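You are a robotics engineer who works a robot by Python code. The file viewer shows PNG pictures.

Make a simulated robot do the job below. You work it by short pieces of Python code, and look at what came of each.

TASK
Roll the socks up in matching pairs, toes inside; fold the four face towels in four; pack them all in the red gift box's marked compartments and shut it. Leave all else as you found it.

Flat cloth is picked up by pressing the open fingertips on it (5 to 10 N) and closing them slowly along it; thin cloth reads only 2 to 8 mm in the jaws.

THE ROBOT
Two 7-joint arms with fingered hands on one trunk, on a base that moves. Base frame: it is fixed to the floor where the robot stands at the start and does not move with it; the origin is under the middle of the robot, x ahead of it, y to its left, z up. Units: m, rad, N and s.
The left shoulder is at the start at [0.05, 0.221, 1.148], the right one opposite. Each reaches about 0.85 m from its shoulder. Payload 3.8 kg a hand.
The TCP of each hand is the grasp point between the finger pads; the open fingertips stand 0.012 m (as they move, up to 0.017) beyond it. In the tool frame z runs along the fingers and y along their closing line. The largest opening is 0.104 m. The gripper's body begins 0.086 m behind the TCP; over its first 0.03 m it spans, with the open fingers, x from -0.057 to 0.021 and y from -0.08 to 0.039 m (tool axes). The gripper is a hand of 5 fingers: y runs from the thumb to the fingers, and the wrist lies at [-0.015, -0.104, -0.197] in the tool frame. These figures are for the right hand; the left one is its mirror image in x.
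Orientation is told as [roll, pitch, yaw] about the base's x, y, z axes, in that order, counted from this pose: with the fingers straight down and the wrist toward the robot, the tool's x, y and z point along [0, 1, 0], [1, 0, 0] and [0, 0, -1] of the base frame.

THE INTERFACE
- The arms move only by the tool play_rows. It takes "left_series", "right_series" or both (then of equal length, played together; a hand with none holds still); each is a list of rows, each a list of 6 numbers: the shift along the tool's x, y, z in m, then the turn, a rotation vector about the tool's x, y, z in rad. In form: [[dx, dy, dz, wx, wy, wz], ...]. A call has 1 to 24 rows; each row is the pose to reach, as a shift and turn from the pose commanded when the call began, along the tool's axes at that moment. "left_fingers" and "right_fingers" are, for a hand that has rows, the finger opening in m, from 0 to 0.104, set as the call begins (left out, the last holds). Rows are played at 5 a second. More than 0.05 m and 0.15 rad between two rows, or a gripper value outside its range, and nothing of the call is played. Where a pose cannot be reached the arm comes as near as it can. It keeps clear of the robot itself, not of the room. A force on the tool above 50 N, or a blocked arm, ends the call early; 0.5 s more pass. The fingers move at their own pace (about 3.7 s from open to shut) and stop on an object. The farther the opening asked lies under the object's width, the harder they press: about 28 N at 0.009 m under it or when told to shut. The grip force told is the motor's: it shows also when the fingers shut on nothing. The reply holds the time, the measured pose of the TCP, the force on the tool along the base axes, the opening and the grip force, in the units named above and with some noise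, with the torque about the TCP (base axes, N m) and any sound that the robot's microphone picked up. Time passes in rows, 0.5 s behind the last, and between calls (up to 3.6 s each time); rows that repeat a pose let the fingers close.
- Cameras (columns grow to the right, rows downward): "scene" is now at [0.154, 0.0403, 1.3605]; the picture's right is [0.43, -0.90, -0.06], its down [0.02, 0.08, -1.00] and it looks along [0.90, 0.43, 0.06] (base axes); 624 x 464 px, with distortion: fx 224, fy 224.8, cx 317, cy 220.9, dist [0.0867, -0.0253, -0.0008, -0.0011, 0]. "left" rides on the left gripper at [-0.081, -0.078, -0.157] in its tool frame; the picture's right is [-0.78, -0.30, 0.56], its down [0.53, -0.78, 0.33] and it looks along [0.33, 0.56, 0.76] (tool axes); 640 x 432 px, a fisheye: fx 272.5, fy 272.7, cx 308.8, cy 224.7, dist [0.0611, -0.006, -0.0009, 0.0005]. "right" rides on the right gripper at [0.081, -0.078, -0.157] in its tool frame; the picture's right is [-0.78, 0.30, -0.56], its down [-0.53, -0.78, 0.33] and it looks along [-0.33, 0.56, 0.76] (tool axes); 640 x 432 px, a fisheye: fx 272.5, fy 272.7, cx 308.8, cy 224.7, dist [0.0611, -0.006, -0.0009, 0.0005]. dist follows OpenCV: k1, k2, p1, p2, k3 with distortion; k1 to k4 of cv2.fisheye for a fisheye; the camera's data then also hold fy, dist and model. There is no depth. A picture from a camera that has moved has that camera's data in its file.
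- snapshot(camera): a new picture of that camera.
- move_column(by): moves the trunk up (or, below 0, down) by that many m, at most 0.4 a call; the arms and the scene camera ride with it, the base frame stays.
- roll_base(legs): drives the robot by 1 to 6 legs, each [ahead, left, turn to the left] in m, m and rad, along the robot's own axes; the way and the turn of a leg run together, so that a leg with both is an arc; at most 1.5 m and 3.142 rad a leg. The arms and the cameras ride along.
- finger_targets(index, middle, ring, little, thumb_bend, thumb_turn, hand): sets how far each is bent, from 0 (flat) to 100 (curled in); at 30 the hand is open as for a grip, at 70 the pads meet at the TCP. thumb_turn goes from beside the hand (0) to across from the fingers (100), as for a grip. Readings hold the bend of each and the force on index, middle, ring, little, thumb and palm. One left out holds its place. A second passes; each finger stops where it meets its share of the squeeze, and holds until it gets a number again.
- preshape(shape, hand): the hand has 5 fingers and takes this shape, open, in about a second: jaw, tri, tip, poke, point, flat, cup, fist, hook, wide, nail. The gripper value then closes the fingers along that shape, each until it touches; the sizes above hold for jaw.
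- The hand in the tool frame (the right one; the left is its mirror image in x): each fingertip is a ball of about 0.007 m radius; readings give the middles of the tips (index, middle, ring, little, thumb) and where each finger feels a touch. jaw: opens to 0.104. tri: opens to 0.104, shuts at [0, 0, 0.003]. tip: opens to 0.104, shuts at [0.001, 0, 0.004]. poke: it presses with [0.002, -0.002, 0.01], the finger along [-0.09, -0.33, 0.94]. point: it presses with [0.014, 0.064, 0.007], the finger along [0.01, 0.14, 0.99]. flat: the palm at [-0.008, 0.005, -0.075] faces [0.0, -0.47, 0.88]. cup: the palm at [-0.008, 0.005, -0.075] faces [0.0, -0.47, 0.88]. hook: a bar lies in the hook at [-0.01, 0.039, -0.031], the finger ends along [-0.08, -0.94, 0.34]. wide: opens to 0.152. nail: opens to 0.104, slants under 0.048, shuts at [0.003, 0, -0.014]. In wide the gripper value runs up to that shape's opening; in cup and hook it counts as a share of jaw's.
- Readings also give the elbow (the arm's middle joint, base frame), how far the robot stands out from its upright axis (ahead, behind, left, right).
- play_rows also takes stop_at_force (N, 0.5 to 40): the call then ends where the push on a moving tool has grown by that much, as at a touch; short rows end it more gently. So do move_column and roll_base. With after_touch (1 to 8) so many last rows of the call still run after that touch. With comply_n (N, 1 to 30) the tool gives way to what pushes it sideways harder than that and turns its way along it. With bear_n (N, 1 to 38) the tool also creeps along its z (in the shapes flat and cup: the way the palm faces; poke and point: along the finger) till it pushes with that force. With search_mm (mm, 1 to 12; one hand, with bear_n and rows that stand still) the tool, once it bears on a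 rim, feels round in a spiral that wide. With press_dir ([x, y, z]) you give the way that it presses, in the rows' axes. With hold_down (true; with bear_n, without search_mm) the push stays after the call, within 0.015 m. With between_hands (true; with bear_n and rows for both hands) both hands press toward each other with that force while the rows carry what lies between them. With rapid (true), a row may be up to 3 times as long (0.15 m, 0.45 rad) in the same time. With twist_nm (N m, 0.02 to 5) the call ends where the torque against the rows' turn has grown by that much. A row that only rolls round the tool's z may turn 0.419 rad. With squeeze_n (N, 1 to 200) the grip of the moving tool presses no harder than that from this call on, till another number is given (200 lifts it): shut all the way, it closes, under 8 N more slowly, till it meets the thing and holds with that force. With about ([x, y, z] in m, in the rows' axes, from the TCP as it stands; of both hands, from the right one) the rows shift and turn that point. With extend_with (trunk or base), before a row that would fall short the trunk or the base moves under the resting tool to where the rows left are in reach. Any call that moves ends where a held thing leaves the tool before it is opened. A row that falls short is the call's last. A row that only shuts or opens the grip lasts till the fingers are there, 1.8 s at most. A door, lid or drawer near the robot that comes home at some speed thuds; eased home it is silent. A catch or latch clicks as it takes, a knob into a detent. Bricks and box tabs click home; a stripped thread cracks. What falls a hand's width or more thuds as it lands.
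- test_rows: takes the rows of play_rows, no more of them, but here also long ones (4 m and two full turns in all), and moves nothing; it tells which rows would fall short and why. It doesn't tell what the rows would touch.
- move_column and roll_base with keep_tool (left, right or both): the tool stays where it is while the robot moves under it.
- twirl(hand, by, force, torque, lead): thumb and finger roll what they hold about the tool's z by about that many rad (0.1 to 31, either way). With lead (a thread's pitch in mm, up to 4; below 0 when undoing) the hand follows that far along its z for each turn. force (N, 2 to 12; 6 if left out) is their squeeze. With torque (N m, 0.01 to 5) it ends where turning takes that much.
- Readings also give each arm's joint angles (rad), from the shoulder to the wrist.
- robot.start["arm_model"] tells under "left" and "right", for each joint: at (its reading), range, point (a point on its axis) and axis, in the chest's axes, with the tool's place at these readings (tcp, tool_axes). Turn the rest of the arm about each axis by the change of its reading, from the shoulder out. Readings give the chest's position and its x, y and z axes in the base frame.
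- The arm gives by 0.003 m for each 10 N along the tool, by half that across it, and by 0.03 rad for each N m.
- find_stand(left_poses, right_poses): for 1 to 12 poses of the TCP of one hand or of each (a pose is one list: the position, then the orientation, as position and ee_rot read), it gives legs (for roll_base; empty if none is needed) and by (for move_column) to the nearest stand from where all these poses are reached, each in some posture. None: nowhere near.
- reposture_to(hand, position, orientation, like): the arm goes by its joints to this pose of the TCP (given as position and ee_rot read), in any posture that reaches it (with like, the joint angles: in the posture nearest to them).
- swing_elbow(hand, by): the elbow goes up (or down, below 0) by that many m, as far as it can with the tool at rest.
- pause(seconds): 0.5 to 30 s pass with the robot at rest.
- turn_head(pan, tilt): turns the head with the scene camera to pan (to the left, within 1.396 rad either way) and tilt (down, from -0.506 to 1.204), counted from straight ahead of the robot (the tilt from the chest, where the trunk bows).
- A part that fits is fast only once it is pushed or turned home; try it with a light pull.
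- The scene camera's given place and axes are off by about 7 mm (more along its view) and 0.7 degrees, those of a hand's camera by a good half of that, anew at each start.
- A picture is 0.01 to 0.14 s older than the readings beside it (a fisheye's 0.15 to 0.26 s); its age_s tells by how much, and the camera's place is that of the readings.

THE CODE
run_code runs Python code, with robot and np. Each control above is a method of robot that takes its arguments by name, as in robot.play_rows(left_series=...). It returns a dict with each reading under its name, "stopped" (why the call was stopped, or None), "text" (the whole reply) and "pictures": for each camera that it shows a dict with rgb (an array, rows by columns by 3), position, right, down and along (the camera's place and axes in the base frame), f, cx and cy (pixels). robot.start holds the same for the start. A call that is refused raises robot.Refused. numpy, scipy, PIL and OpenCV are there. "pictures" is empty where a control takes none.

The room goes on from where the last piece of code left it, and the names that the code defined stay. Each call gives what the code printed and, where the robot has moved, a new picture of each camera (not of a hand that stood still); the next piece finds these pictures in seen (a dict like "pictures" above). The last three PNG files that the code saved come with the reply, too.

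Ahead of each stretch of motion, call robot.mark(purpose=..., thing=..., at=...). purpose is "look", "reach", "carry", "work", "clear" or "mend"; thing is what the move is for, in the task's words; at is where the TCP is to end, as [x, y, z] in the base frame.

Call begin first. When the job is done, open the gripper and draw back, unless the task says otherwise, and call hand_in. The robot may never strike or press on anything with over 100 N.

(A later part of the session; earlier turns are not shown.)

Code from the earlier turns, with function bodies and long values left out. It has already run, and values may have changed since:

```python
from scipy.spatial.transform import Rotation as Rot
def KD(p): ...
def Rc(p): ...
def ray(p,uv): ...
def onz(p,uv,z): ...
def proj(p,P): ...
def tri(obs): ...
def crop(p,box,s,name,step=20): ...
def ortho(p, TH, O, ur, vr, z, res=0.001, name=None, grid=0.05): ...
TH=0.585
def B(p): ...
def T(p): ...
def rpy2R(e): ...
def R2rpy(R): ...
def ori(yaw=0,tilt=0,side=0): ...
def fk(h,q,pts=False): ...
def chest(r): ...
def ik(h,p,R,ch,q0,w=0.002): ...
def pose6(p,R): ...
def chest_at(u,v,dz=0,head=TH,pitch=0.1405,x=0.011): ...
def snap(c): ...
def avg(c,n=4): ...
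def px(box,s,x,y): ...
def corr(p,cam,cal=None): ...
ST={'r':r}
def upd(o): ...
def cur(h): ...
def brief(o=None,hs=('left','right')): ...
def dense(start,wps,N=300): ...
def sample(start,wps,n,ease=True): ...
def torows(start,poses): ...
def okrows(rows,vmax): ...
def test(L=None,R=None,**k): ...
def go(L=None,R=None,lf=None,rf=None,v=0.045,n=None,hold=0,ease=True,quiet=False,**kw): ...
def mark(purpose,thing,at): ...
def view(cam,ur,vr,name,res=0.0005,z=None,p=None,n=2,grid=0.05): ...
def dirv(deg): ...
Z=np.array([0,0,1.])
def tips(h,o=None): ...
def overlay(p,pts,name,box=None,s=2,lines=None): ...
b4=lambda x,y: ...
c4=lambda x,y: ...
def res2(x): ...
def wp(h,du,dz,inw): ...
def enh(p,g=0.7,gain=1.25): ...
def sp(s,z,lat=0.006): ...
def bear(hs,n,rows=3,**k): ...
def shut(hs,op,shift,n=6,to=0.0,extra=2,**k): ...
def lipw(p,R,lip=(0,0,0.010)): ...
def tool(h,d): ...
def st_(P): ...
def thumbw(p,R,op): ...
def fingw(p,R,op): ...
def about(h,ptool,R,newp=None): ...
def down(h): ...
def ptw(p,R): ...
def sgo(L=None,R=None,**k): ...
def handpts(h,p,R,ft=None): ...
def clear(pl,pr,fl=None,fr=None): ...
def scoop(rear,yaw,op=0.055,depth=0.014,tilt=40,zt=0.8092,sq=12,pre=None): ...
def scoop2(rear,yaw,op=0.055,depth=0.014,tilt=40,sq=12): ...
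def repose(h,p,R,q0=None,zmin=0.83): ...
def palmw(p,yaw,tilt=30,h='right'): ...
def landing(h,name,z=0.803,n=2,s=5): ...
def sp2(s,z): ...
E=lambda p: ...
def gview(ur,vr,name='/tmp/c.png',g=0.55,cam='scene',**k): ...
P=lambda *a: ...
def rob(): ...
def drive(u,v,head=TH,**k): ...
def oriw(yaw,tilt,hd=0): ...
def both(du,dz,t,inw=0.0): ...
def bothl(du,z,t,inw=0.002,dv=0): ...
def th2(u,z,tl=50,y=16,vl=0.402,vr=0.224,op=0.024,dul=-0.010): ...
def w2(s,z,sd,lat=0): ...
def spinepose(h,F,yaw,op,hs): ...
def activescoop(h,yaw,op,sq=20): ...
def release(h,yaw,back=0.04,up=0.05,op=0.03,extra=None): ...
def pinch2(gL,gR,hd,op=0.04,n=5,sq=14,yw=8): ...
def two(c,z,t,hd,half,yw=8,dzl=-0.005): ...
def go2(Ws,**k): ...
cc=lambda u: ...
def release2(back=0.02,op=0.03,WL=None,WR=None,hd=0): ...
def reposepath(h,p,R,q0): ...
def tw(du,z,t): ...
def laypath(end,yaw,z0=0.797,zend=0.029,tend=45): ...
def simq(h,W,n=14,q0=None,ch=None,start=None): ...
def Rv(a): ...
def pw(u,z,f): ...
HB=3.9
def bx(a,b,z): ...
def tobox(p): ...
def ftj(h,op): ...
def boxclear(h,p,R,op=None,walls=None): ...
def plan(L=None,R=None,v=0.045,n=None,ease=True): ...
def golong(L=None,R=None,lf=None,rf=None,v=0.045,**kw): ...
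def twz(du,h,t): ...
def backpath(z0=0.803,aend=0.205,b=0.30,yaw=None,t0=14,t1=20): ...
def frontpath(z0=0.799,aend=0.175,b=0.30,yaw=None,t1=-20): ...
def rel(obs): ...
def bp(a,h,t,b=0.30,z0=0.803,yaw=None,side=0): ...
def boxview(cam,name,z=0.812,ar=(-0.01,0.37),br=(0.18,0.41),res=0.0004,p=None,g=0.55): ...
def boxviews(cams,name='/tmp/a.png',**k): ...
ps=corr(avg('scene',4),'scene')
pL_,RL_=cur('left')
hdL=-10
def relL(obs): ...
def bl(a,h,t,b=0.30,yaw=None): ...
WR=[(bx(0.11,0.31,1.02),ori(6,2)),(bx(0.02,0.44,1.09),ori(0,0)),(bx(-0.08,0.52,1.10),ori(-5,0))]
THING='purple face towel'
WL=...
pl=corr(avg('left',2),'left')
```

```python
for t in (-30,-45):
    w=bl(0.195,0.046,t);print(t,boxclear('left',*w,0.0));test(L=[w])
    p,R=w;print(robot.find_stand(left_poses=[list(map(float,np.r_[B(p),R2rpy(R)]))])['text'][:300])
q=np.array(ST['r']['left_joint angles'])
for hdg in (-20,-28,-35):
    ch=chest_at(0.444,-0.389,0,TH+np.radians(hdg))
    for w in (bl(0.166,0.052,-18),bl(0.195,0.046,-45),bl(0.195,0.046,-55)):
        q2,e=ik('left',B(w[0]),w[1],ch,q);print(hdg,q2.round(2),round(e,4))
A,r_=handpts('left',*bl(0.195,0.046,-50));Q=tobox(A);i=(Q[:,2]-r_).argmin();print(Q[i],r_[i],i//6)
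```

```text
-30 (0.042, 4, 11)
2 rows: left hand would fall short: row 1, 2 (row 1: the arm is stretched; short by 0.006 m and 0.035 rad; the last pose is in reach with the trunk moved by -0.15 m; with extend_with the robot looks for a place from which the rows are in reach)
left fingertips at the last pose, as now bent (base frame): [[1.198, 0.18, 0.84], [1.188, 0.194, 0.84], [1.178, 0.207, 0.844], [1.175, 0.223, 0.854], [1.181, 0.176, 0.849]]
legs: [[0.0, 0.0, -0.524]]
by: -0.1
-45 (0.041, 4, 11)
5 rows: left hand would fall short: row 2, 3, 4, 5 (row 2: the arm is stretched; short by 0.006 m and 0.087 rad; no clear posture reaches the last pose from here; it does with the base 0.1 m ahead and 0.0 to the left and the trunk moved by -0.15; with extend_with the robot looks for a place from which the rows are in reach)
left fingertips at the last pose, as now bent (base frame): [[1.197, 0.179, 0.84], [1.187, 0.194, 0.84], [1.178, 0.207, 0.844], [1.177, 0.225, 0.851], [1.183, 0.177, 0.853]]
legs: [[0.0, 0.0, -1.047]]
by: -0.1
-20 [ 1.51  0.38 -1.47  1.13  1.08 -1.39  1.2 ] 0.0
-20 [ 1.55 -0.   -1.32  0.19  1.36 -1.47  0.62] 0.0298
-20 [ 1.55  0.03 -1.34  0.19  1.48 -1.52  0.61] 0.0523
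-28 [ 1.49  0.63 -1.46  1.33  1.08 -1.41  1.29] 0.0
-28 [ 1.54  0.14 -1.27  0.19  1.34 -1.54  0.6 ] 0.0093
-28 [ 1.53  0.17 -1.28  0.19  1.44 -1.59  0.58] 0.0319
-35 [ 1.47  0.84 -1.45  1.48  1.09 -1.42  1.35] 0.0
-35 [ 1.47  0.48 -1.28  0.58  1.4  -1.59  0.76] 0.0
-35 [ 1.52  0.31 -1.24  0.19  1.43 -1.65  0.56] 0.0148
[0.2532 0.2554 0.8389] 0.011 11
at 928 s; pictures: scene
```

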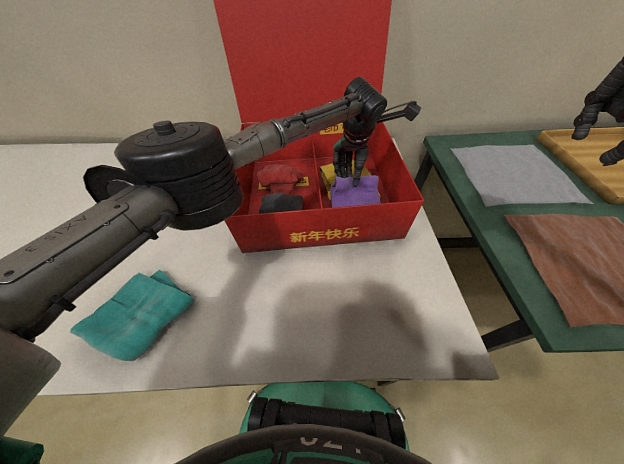

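```python
# camera pose of the earlier right-hand picture (t=790), carried to the present stand
prn=corr(avg('right',1),'right');pn,Rn=cur('right')
Rc_=np.array([prn['right'],prn['down'],prn['along']]).T;Rt=Rn.T@Rc_;ot=Rn.T@(np.array(prn['position'])-B(pn))
u0,v0,h0=rob();Rz=Rot.from_euler('z',h0-TH).as_matrix()
pt=P(u0,v0,0)+Rz@(P(0.9007,0.0993,1.2049)-P(0.393,0.129,0));Ro=Rz@ori(125,-22)
old=dict(prn);old['position']=B(pt)+Ro@ot;M=Ro@Rt;old['right'],old['down'],old['along']=M.T
ps=corr(avg('scene',2),'scene')
for a,b in [((251,396),(234,82)),((258,398),(228,75)),((395,413),(143,103)),((400,415),(135,108))]:
    X,e=tri([(ps,np.array([a],float)),(old,np.array([b],float))]);print((Rz.T@(T(X)-P(u0,v0,0))).round(3),e)
crop(enh(ps),(220,350,440,464),5,'/tmp/a.png')
```

```text
[0.153 0.122 0.773] [0.0054, 0.0054]
[0.151 0.101 0.812] [0.0055, 0.0055]
[ 0.156 -0.104  0.801] [0.0014, 0.0014]
[ 0.153 -0.121  0.78 ] [0.0029, 0.0029]
at 928 s; pictures: a.png
```

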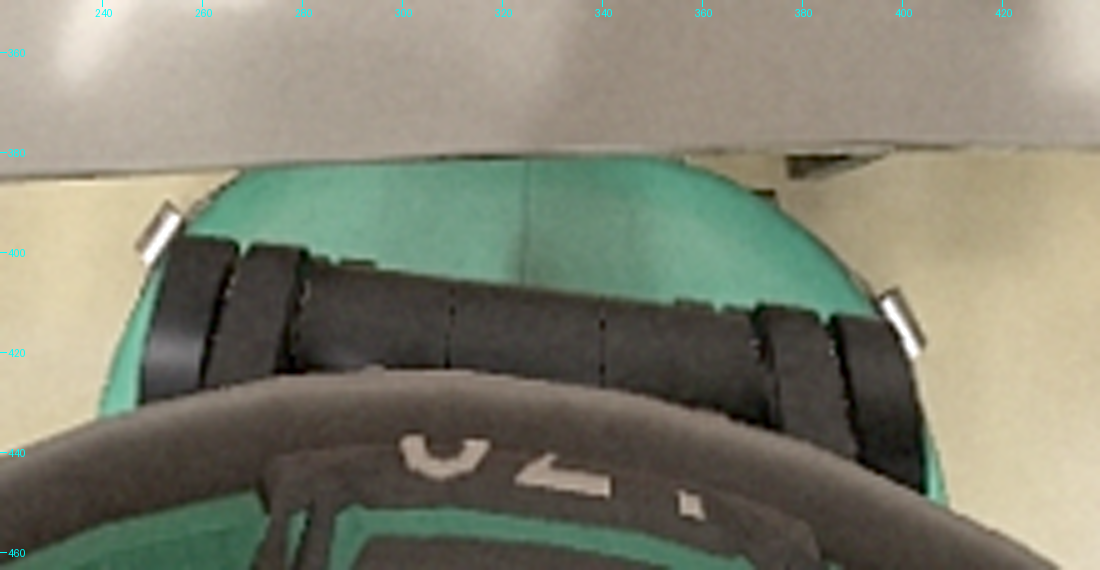

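```python
Wu=[bl(0.145,0.08,-17),bl(0.10,0.128,-20),bl(0.04,0.155,-24)]
Wd=[bl(0.04,0.138,-28),bl(0.06,0.116,-30),bl(0.10,0.097,-30),bl(0.135,0.077,-26),bl(0.158,0.057,-21),bl(0.168,0.044,-19)]
print([boxclear('left',*w,0.0) for w in Wu+Wd]);print(simq('left',Wu+Wd,14).round(2)[-5:])
mark('mend',THING,Wd[-1][0])
o=sgo(L=Wu,v=0.018)
pr=corr(avg('right',2),'right');crop(enh(pr),(20,20,240,240),4,'/tmp/a.png')
pl=corr(avg('left',2),'left');crop(enh(pl,0.55,1.4),(200,180,460,432),4,'/tmp/b.png')
```

```text
[(0.052, 4, 12), (0.076, 0, 14), (0.027, 0, 14), (0.019, 0, 14), (0.037, 0, 14), (0.06, 4, 12), (0.05, 4, 12), (0.044, 4, 12), (0.042, 4, 11)]
[[ 1.57  0.04 -1.41  0.98  1.26 -1.57  1.11  0.  ]
 [ 1.57 -0.01 -1.42  0.85  1.24 -1.52  1.03  0.  ]
 [ 1.57 -0.06 -1.43  0.73  1.21 -1.45  0.98  0.  ]
 [ 1.55 -0.08 -1.46  0.67  1.17 -1.37  0.96  0.  ]
 [ 1.53 -0.12 -1.49  0.59  1.13 -1.29  0.95  0.  ]]
t 930.6 stopped: None
  left [ 0.9437 -0.5173  0.9547] yaw 4 z [-0.41 -0.03 -0.91] F [-0.4  0.4 -0.4] open 0.0 grip 19.8 ff [0.0, 0.1, 0.0, 0.1, 0.0, 0.0] q [ 1.65  0.15 -1.41  1.35  1.26 -1.66  1.35]
   > left joints allow a turn about the tool's z of: [2.094, -1.047]
at 931 s; pictures: scene, left, a.png, b.png
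```

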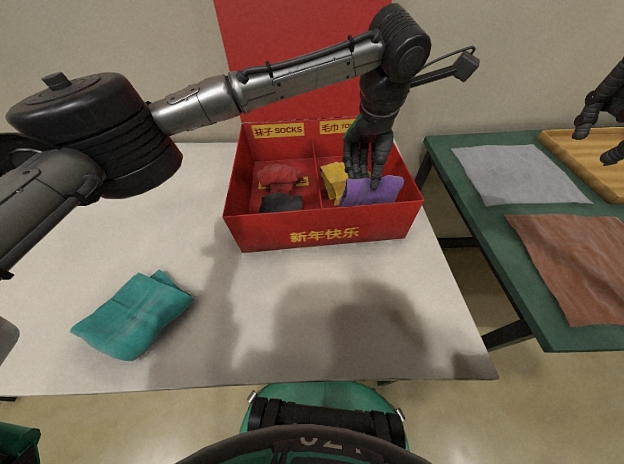

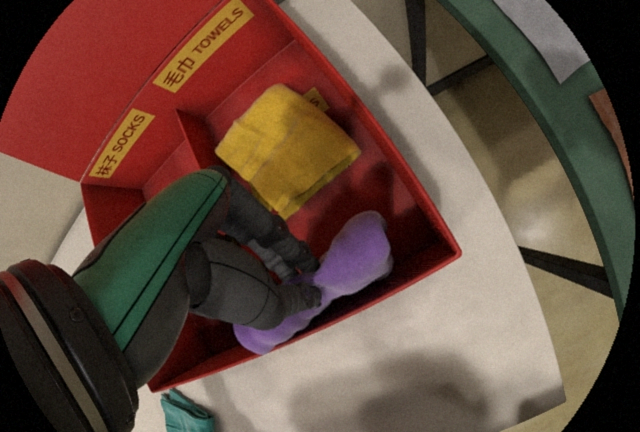

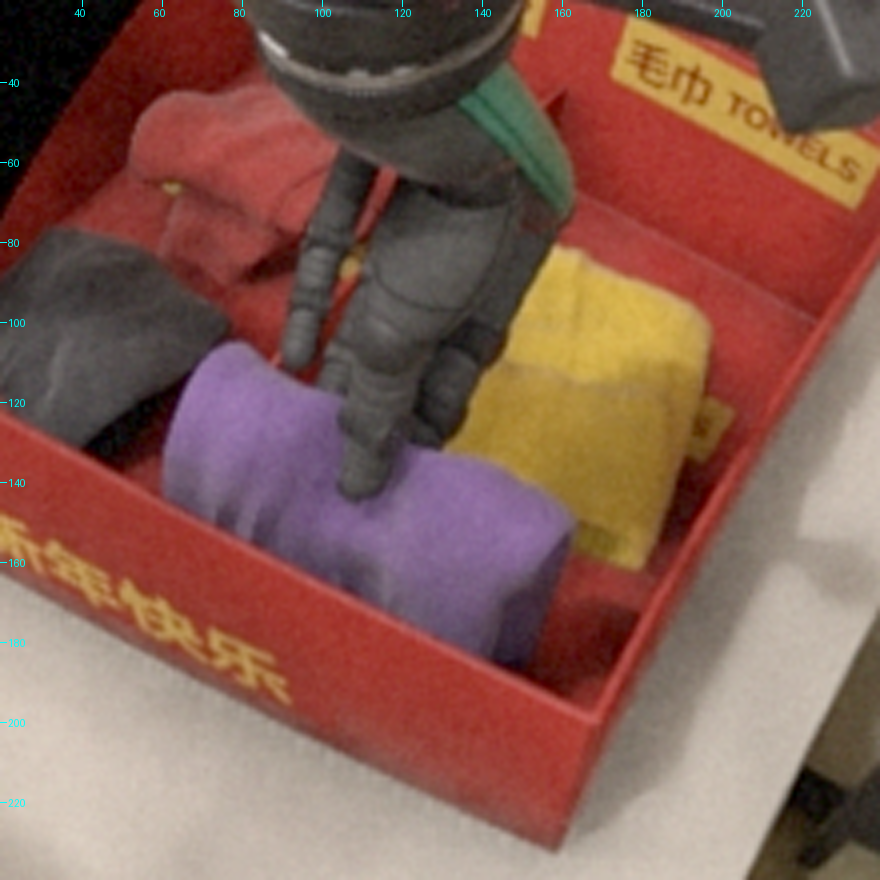

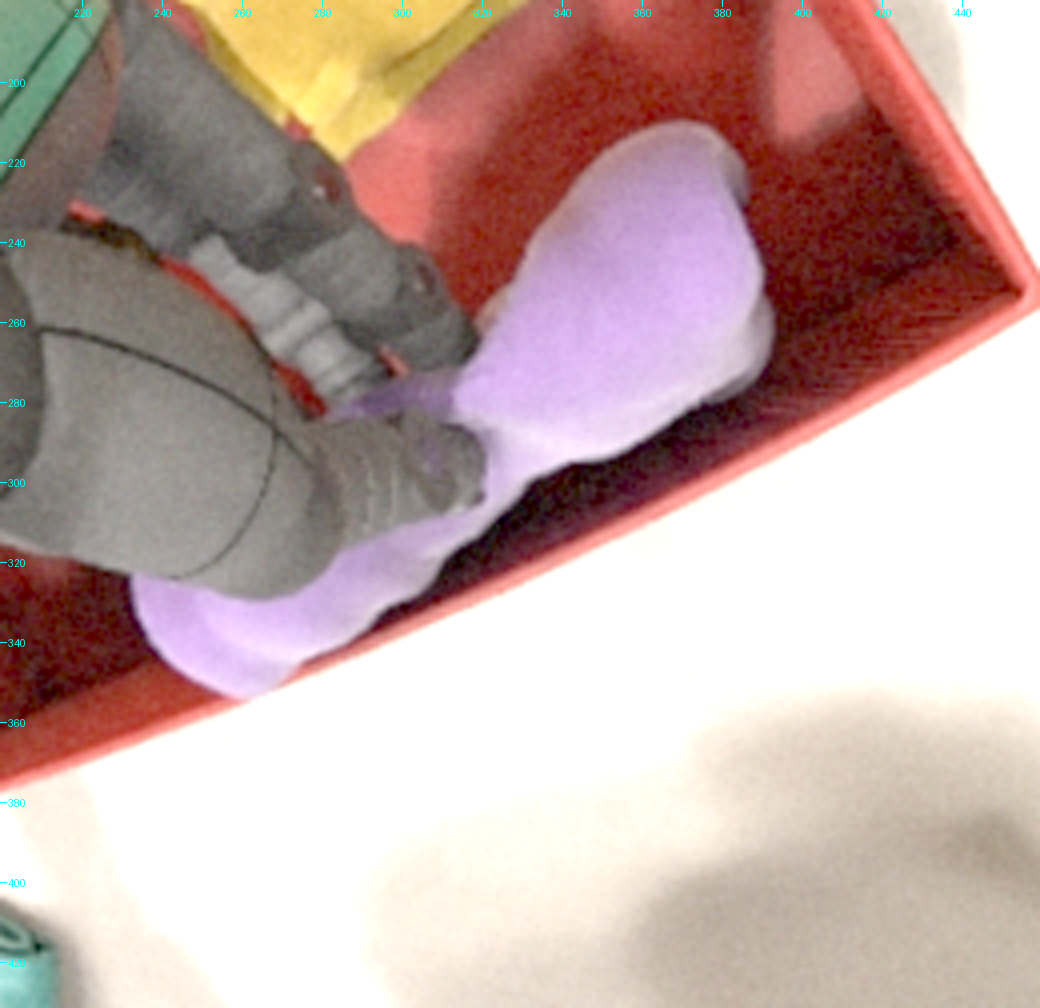

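```python
Wd=[bl(0.034,0.14,-28),bl(0.056,0.118,-30),bl(0.10,0.099,-30),bl(0.135,0.078,-26),bl(0.158,0.057,-21),bl(0.168,0.043,-19)]
print([boxclear('left',*w,0.0) for w in Wd[:2]])
mark('carry',THING,Wd[-1][0])
o=sgo(L=Wd,v=0.012)
pl=corr(avg('left',2),'left');crop(enh(pl,0.55,1.4),(200,150,460,432),4,'/tmp/b.png')
boxviews(['right','left','scene'],res=0.0005,z=0.812)
```

```text
[(0.014, 0, 14), (0.033, 0, 14)]
t 935.7 stopped: None
  left [ 1.0708 -0.5077  0.8417] yaw 4 z [-0.33 -0.02 -0.95] F [-0.8  0.1  0.2] open 0.0 grip 20.2 ff [0.1, 0.0, 0.0, 0.0, 0.0, 0.1] q [ 1.52 -0.12 -1.47  0.59  1.11 -1.29  0.94]
   > left joints allow a turn about the tool's z of: [0.873, -0.175]
at 936 s; pictures: scene, left, b.png, a.png
```

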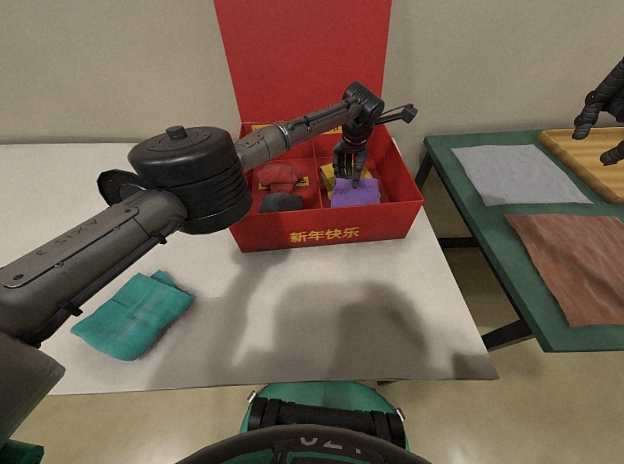

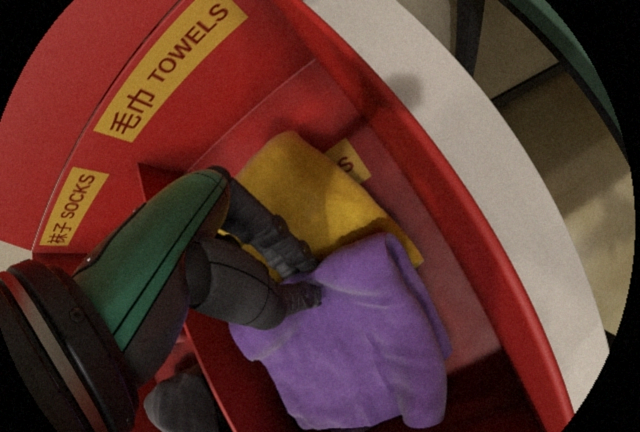

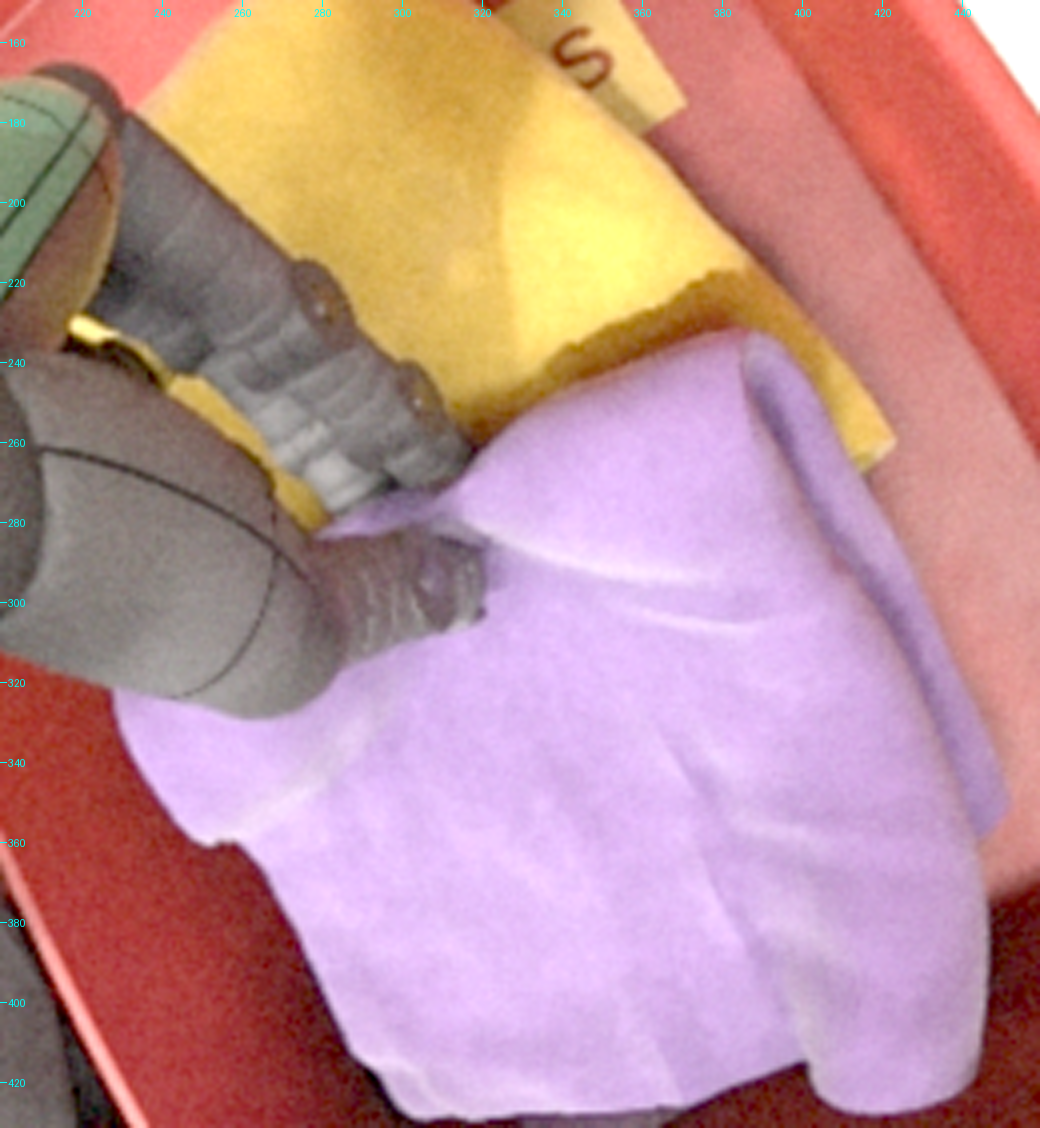

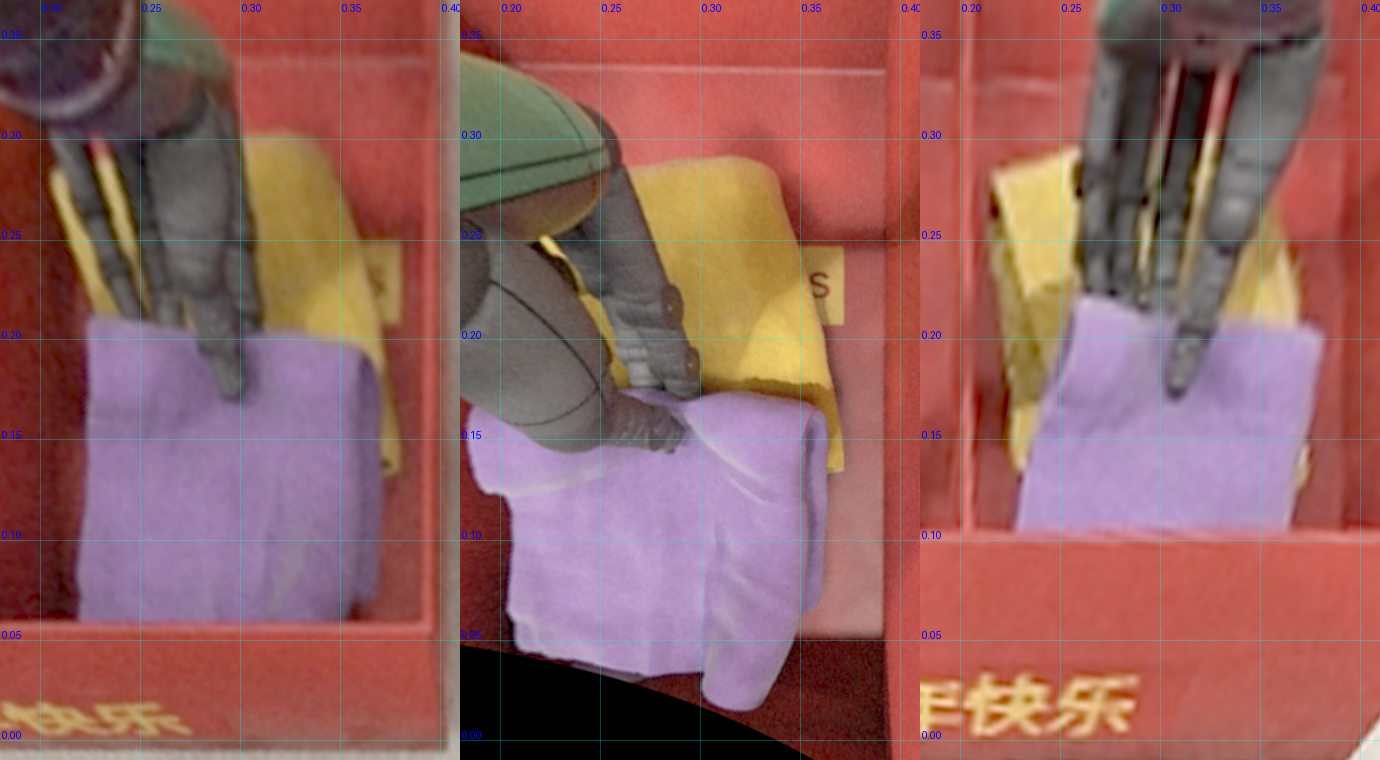

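```python
pe=bx(0.06,0.24,1.0);mark('clear',THING,pe)
go(L=[(tool('left',[0,0.008,0])+Z*0.003,ori(HB,-15))],lf=0.028,n=4,quiet=True)
o=sgo(L=[(cur('left')[0]+Z*0.04+dirv(HB)*0.006,ori(HB,-10)),(bx(0.13,0.28,0.95),ori(HB,-6)),(pe,ori(HB,-4))],v=0.025)
pl=corr(avg('left',3),'left');crop(enh(pl,0.5,1.4),(240,130,470,340),5,'/tmp/b.png')
boxviews(['right','left','scene'],res=0.0005,z=0.812,g=0.5)
```

```text
t 939.8 stopped: None
  left [ 0.9592 -0.4555  0.9997] yaw 4 z [-0.07 -0.01 -1.  ] F [-0.1  0.2 -0.1] open 0.0302 grip 0.1 ff [0.1, 0.0, 0.1, 0.0, 0.1, 0.1] q [ 1.77  0.4  -1.48  1.76  1.07 -1.64  1.51]
   > left joints allow a turn about the tool's z of: [2.793, -1.745]
at 940 s; pictures: scene, left, b.png, a.png
```

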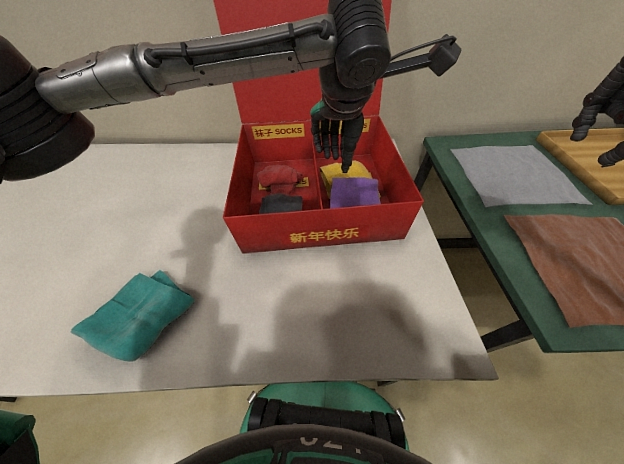

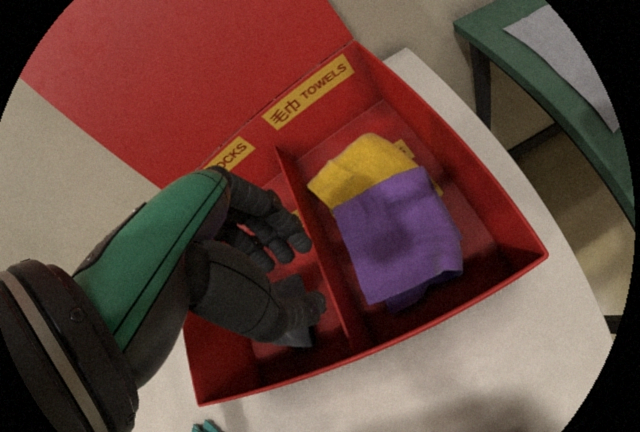

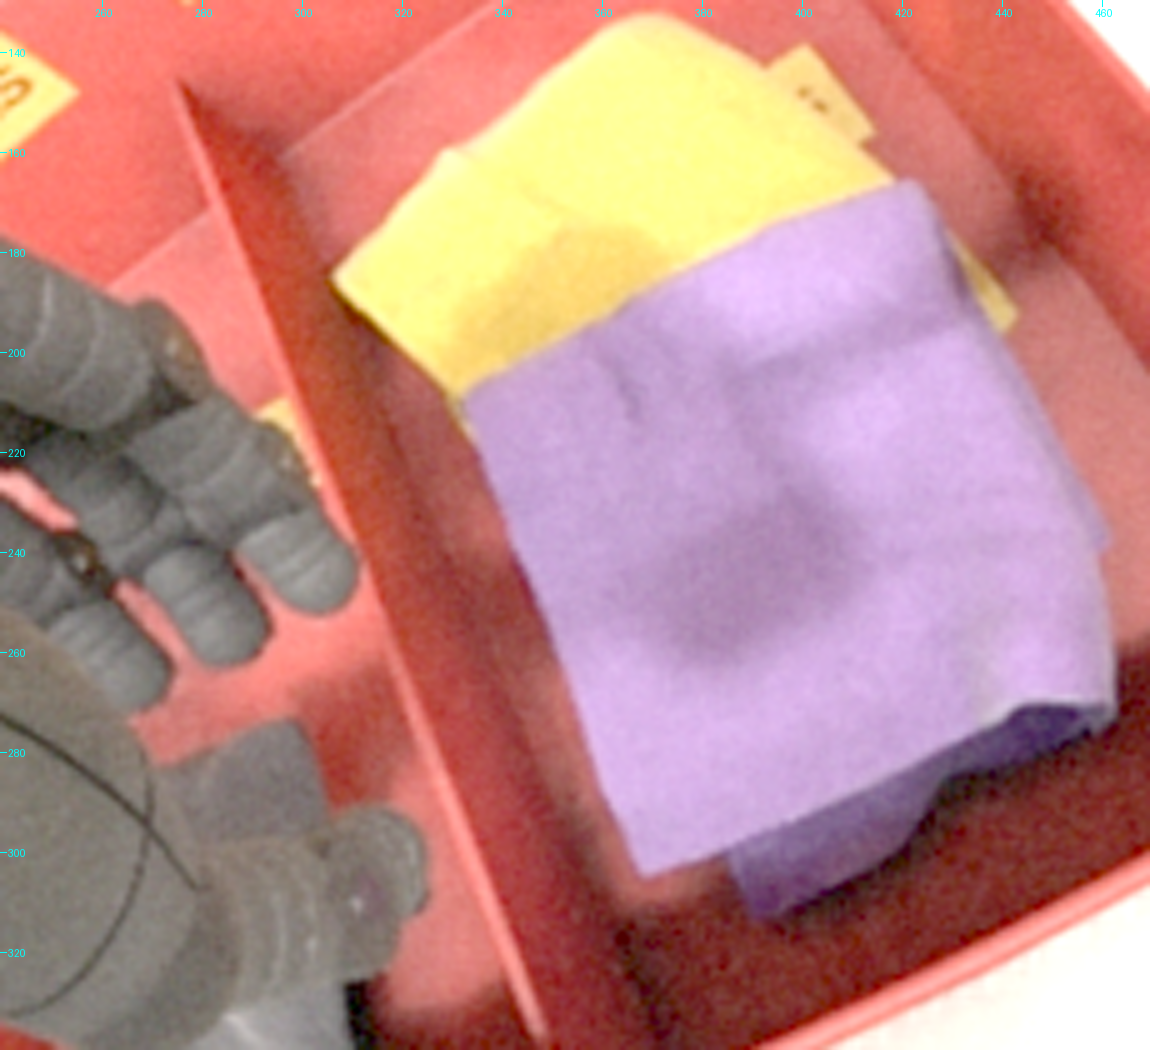

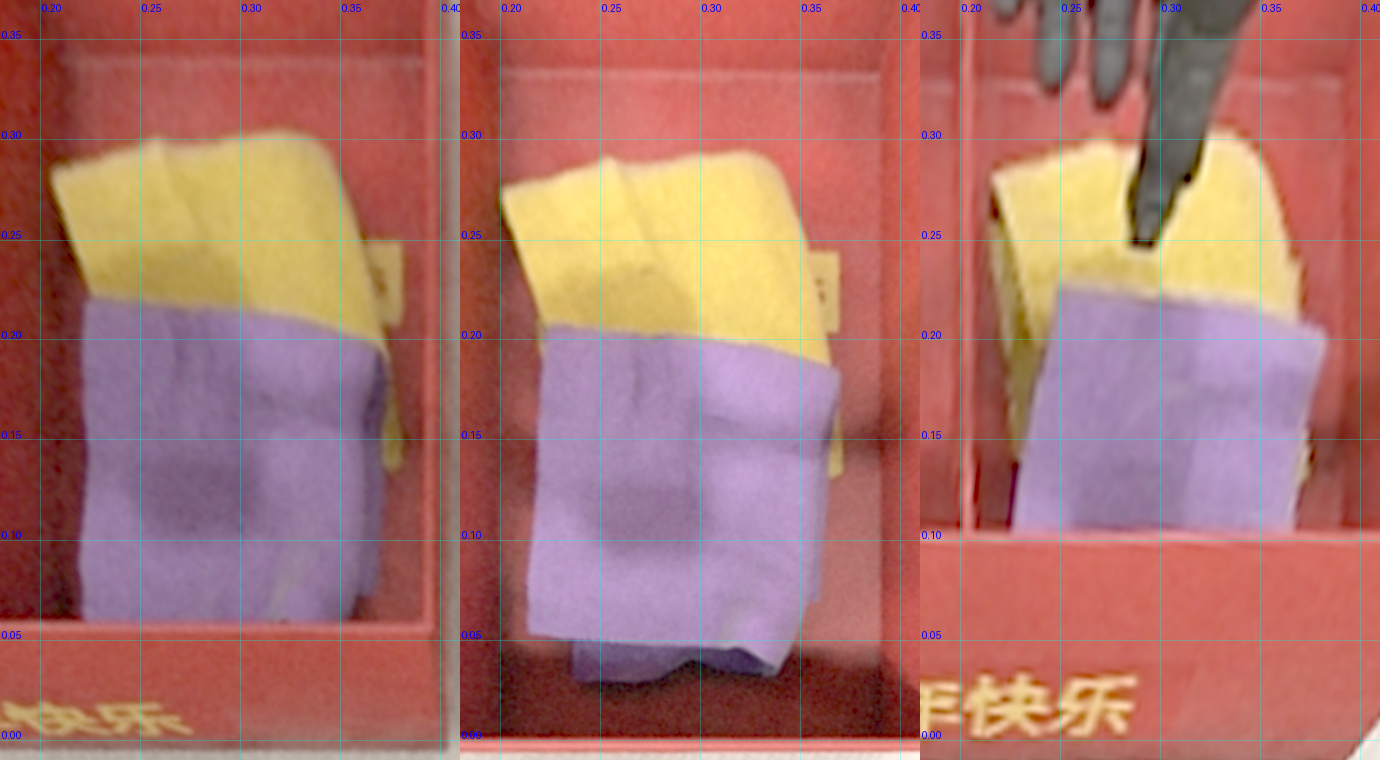

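```python
gview((0.62,0.90),(-0.22,0.08),'/tmp/a.png',z=0.812,res=0.0004)
q0=np.array(ST['r']['left_joint angles'])
F=P(0.735,-0.085,0.82)
for ur,vr,hdg in [(0.26,-0.39,-7),(0.26,-0.39,15),(0.22,-0.39,0),(0.25,-0.45,20),(0.25,-0.39,35),(0.2,-0.3,10)]:
    ch=chest_at(ur,vr,0,TH+np.radians(hdg));out=[];q=q0
    for w in [(F+Z*0.1,ori(30,5)),fingw(F+Z*0.05,ori(57,14),0.036),fingw(F,ori(57,16),0.036),fingw(F,ori(57,30),0.02),fingw(F,ori(57,41),0.008)]:
        q,e=ik('left',B(w[0]),w[1],ch,q);out.append((q.round(2),round(e,4)))
    print(ur,vr,hdg,out[2],out[4])
```

```text
0.26 -0.39 -7 (array([ 1.38,  1.13, -1.79,  2.19,  0.44, -1.86,  2.27]), np.float64(0.0)) (array([ 1.82,  0.69, -2.52,  2.05,  0.6 , -1.96,  2.74]), np.float64(0.0154))
0.26 -0.39 15 (array([ 1.44,  0.6 , -1.78,  1.88,  0.44, -1.79,  2.1 ]), np.float64(0.0)) (array([ 1.63,  0.31, -2.25,  1.75,  0.4 , -1.96,  2.45]), np.float64(0.0001))
0.22 -0.39 0 (array([ 1.42,  0.89, -1.75,  1.95,  0.47, -1.79,  2.15]), np.float64(0.0)) (array([ 1.7 ,  0.55, -2.34,  1.82,  0.49, -1.96,  2.56]), np.float64(0.0001))
0.25 -0.45 20 (array([ 1.45,  0.62, -1.76,  1.78,  0.41, -1.63,  1.97]), np.float64(0.0)) (array([ 1.41,  0.48, -1.96,  1.68,  0.03, -1.84,  2.15]), np.float64(0.0))
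0.25 -0.39 35 (array([ 1.48,  0.12, -1.81,  1.51,  0.47, -1.61,  1.95]), np.float64(0.0)) (array([ 1.44, -0.02, -2.05,  1.4 ,  0.14, -1.78,  2.14]), np.float64(0.0))
0.2 -0.3 10 (array([ 1.47,  0.35, -1.78,  1.61,  0.55, -1.83,  2.15]), np.float64(0.0)) (array([ 1.57,  0.1 , -2.18,  1.46,  0.52, -1.96,  2.4 ]), np.float64(0.0))
at 940 s; pictures: a.png
```

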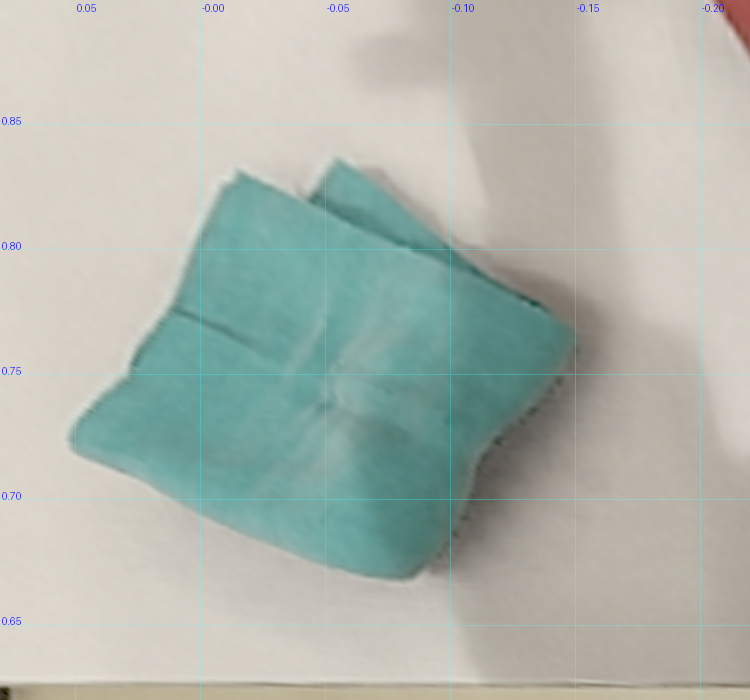

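```python
def drive(u,v,head=TH,**k):
    u0,v0,h0=rob();d=B(P(u-u0,v-v0,0));t=head-h0;c,s=np.cos(h0+t/2),np.sin(h0+t/2);f=1/np.sinc(t/2/np.pi)
    o=upd(robot.roll_base(legs=[[float(f*(c*d[0]+s*d[1])),float(f*(-s*d[0]+c*d[1])),float(t)]],**k));print('robot',np.round(rob(),3));return o
THING='teal face towel'
F=P(0.735,-0.079,0.885);w=spinepose('left',F,61,0.036,0.012)
mark('reach',THING,w[0])
o=drive(0.25,-0.39,TH+np.radians(27));brief(o)
print(simq('left',[w],8).round(2)[-1])
o=sgo(L=[(P(0.728,-0.10,0.93),ori(55,8)),w],lf=0.036,v=0.035)
gview((0.62,0.90),(-0.22,0.08),'/tmp/a.png',z=0.812,res=0.0004,cam='left')
landing('left','/tmp/b.png',z=0.81)
```

```text
robot [ 0.251 -0.393  1.055]
t 941.9 stopped: None
  left [ 0.7176 -0.1591  0.9988] yaw 38 z [-0.06 -0.05 -1.  ] F [-0.2 -0.1 -0.2] open 0.0302 grip 0.1 ff [0.0, 0.1, 0.0, 0.0, 0.0, 0.2] q [ 1.77  0.4  -1.48  1.76  1.07 -1.64  1.5 ]
  right [ 0.7775 -0.4657  1.0995] yaw 29 z [-0. -0. -1.] F [ 0.7 -0.1  1. ] open 0.0356 grip 0.1 ff [0.0, 0.0, 0.0, 0.0, 0.0, 0.0] q [ 2.14  1.52 -1.51  2.22  1.48 -1.44  0.68]
[ 1.62  0.32 -1.76  1.71  0.65 -1.76  2.    0.  ]
t 943.5 stopped: None
  left [ 0.7212 -0.1011  0.8836] yaw 61 z [ 0.12  0.21 -0.97] F [-0.3 -0.3  0.2] open 0.0368 grip 0.0 ff [0.0, 0.0, 0.1, 0.0, 0.1, 0.0] q [ 1.61  0.33 -1.75  1.71  0.64 -1.76  2.  ]
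   > left joints allow a turn about the tool's z of: [4.363, -1.222]
at 944 s; pictures: scene, right, left, a.png, b.png
```

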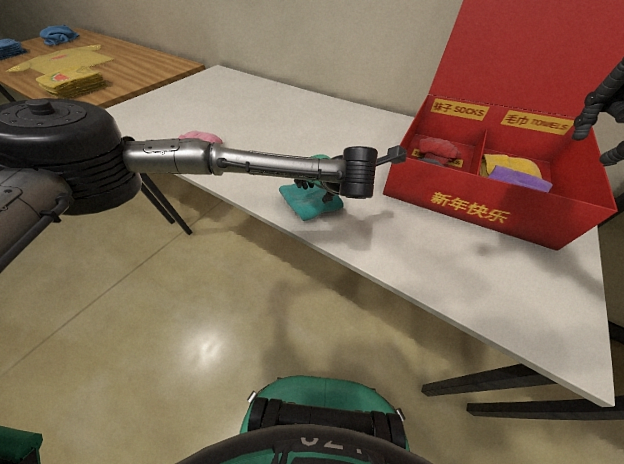

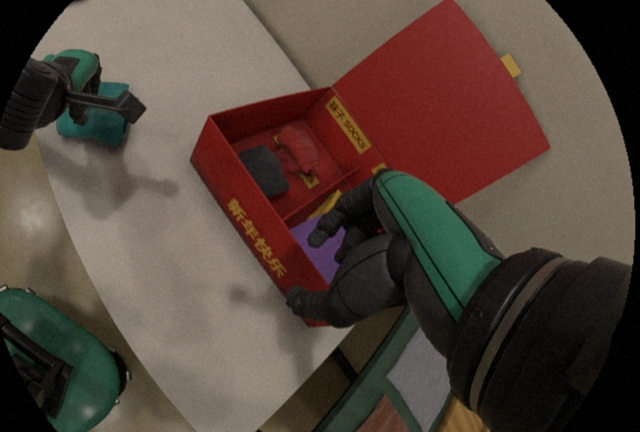

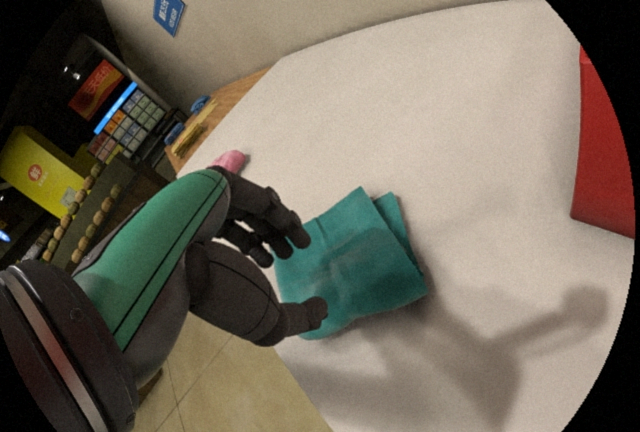

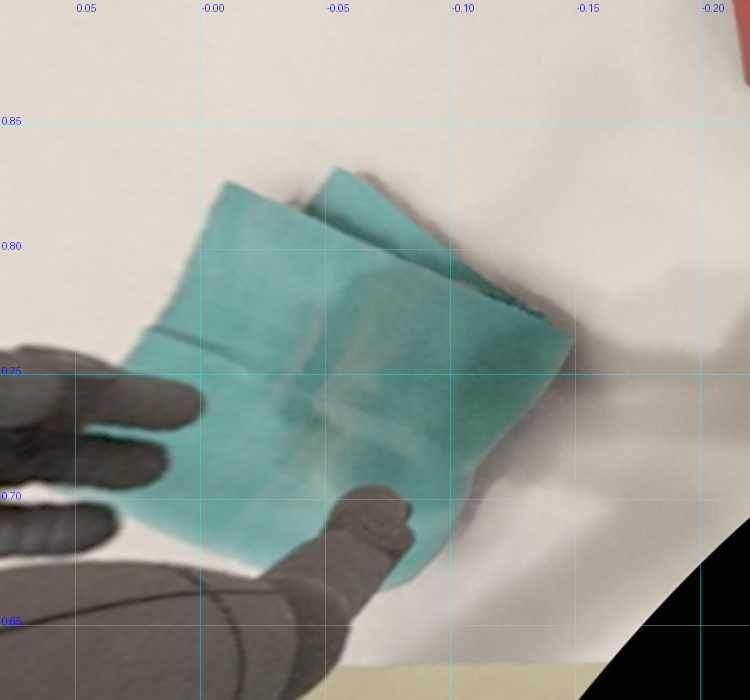

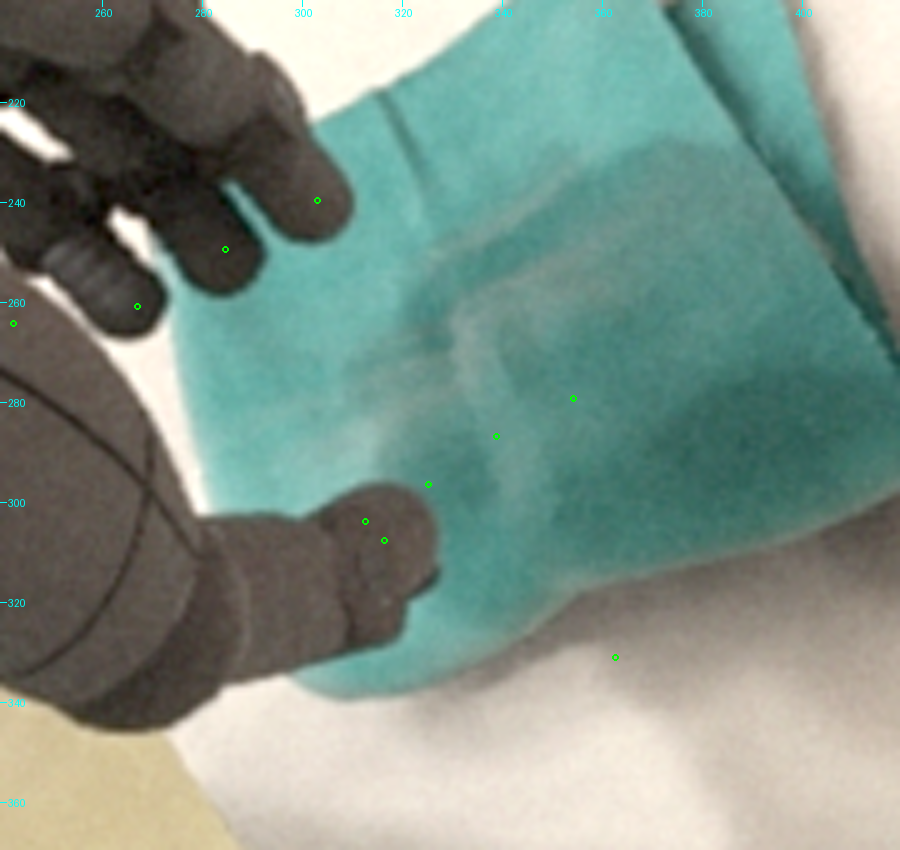

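```python
F=P(0.734,-0.079,0.835);go(L=[spinepose('left',F,61,0.036,0.014)],v=0.018,quiet=True)
F=P(0.734,-0.079,0.812);o=go(L=[spinepose('left',F,61,0.036,0.014)],v=0.005,ease=False,stop_at_force=2.5);print(tips('left').round(3))
mark('work',THING,cur('left')[0])
o=activescoop('left',61,0.036);brief(o,['left'])
pl=corr(avg('left',2),'left');overlay(enh(pl),tips('left'),'/tmp/a.png',(220,160,440,360),4)
```

```text
t 946.5 stopped: stopped in row 5 (left hand): the force on the tool changed by as much as was asked; the commanded pose now lies on the row's line, as far along as the tool got
  left [ 0.7222 -0.1011  0.8174] yaw 61 z [ 0.14  0.25 -0.96] F [-0.1 -0.2  2. ] open 0.0368 grip 0.1 ff [0.1, 0.0, 0.1, 0.0, 0.0, 0.0] q [ 1.51  0.27 -1.84  1.61  0.52 -1.7   2.08]
   > left joints allow a turn about the tool's z of: [1.745, -1.396]
   > stopped in row 5 (left hand): the force on the tool changed by as much as was asked; the commanded pose now lies on the row's line, as far along as the tool got
[[ 0.74  -0.082  0.821]
 [ 0.725 -0.074  0.821]
 [ 0.711 -0.066  0.825]
 [ 0.695 -0.061  0.836]
 [ 0.71  -0.122  0.808]]
stack 0.0165
t 949.0 stopped: None
  left [ 0.7286 -0.0882  0.8184] yaw 61 z [ 0.32  0.58 -0.75] F [-1.1  0.6  5.2] open 0.0002 grip 19.9 ff [0.1, 0.0, 0.1, 0.0, 0.1, 0.0] q [ 1.47  0.1  -2.07  1.48  0.24 -1.9   2.23]
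   > left joints allow a turn about the tool's z of: [2.094, -0.873]
at 949 s; pictures: scene, left, a.png
```

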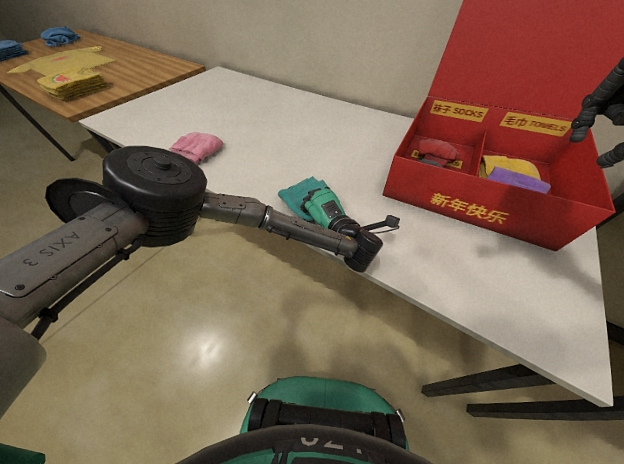

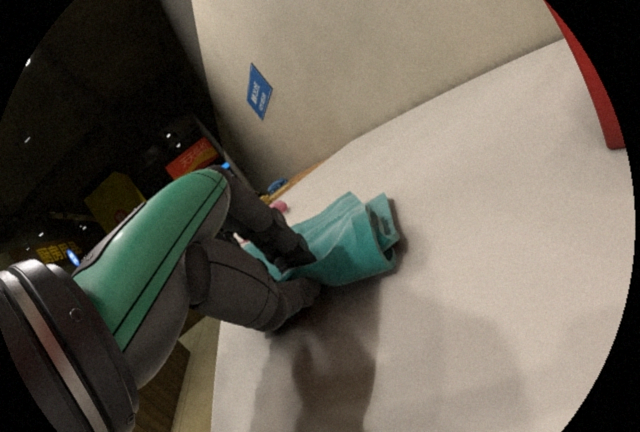

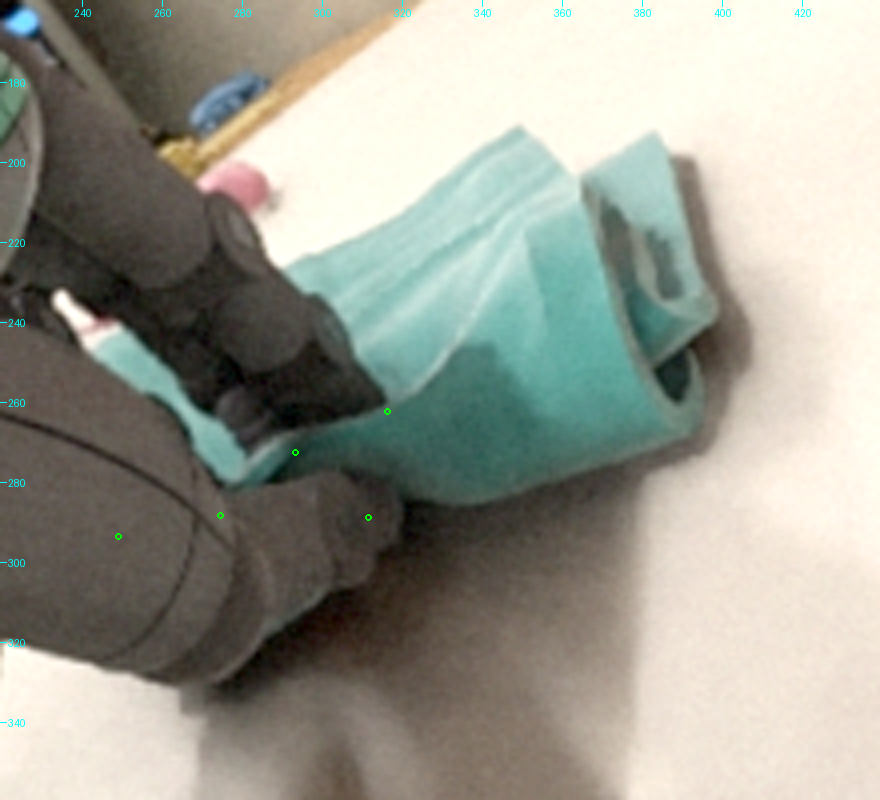

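```python
D=dirv(61);p0=cur('left')[0];p0[2]=0
WL=[lipw(p0+D*0.025+Z*0.86,ori(61,34)),lipw(p0+D*0.05+Z*0.91,ori(60,22))]
mark('carry',THING,P(0.77,-0.02,1.1))
o=sgo(L=WL,v=0.015)
pl=corr(avg('left',2),'left');crop(enh(pl),(220,160,460,380),4,'/tmp/a.png')
pr=corr(avg('right',3),'right');crop(enh(pr),(30,40,190,190),6,'/tmp/b.png')
```

```text
t 951.8 stopped: None
  left [ 0.7512 -0.0469  0.9176] yaw 60 z [ 0.19  0.32 -0.93] F [-0.2 -0.3 -0.4] open 0.0 grip 20.1 ff [0.1, 0.0, 0.0, 0.0, 0.1, 0.1] q [ 1.68  0.37 -1.8   1.65  0.56 -1.7   1.93]
   > left joints allow a turn about the tool's z of: [4.189, -1.571]
at 952 s; pictures: scene, left, a.png, b.png
```

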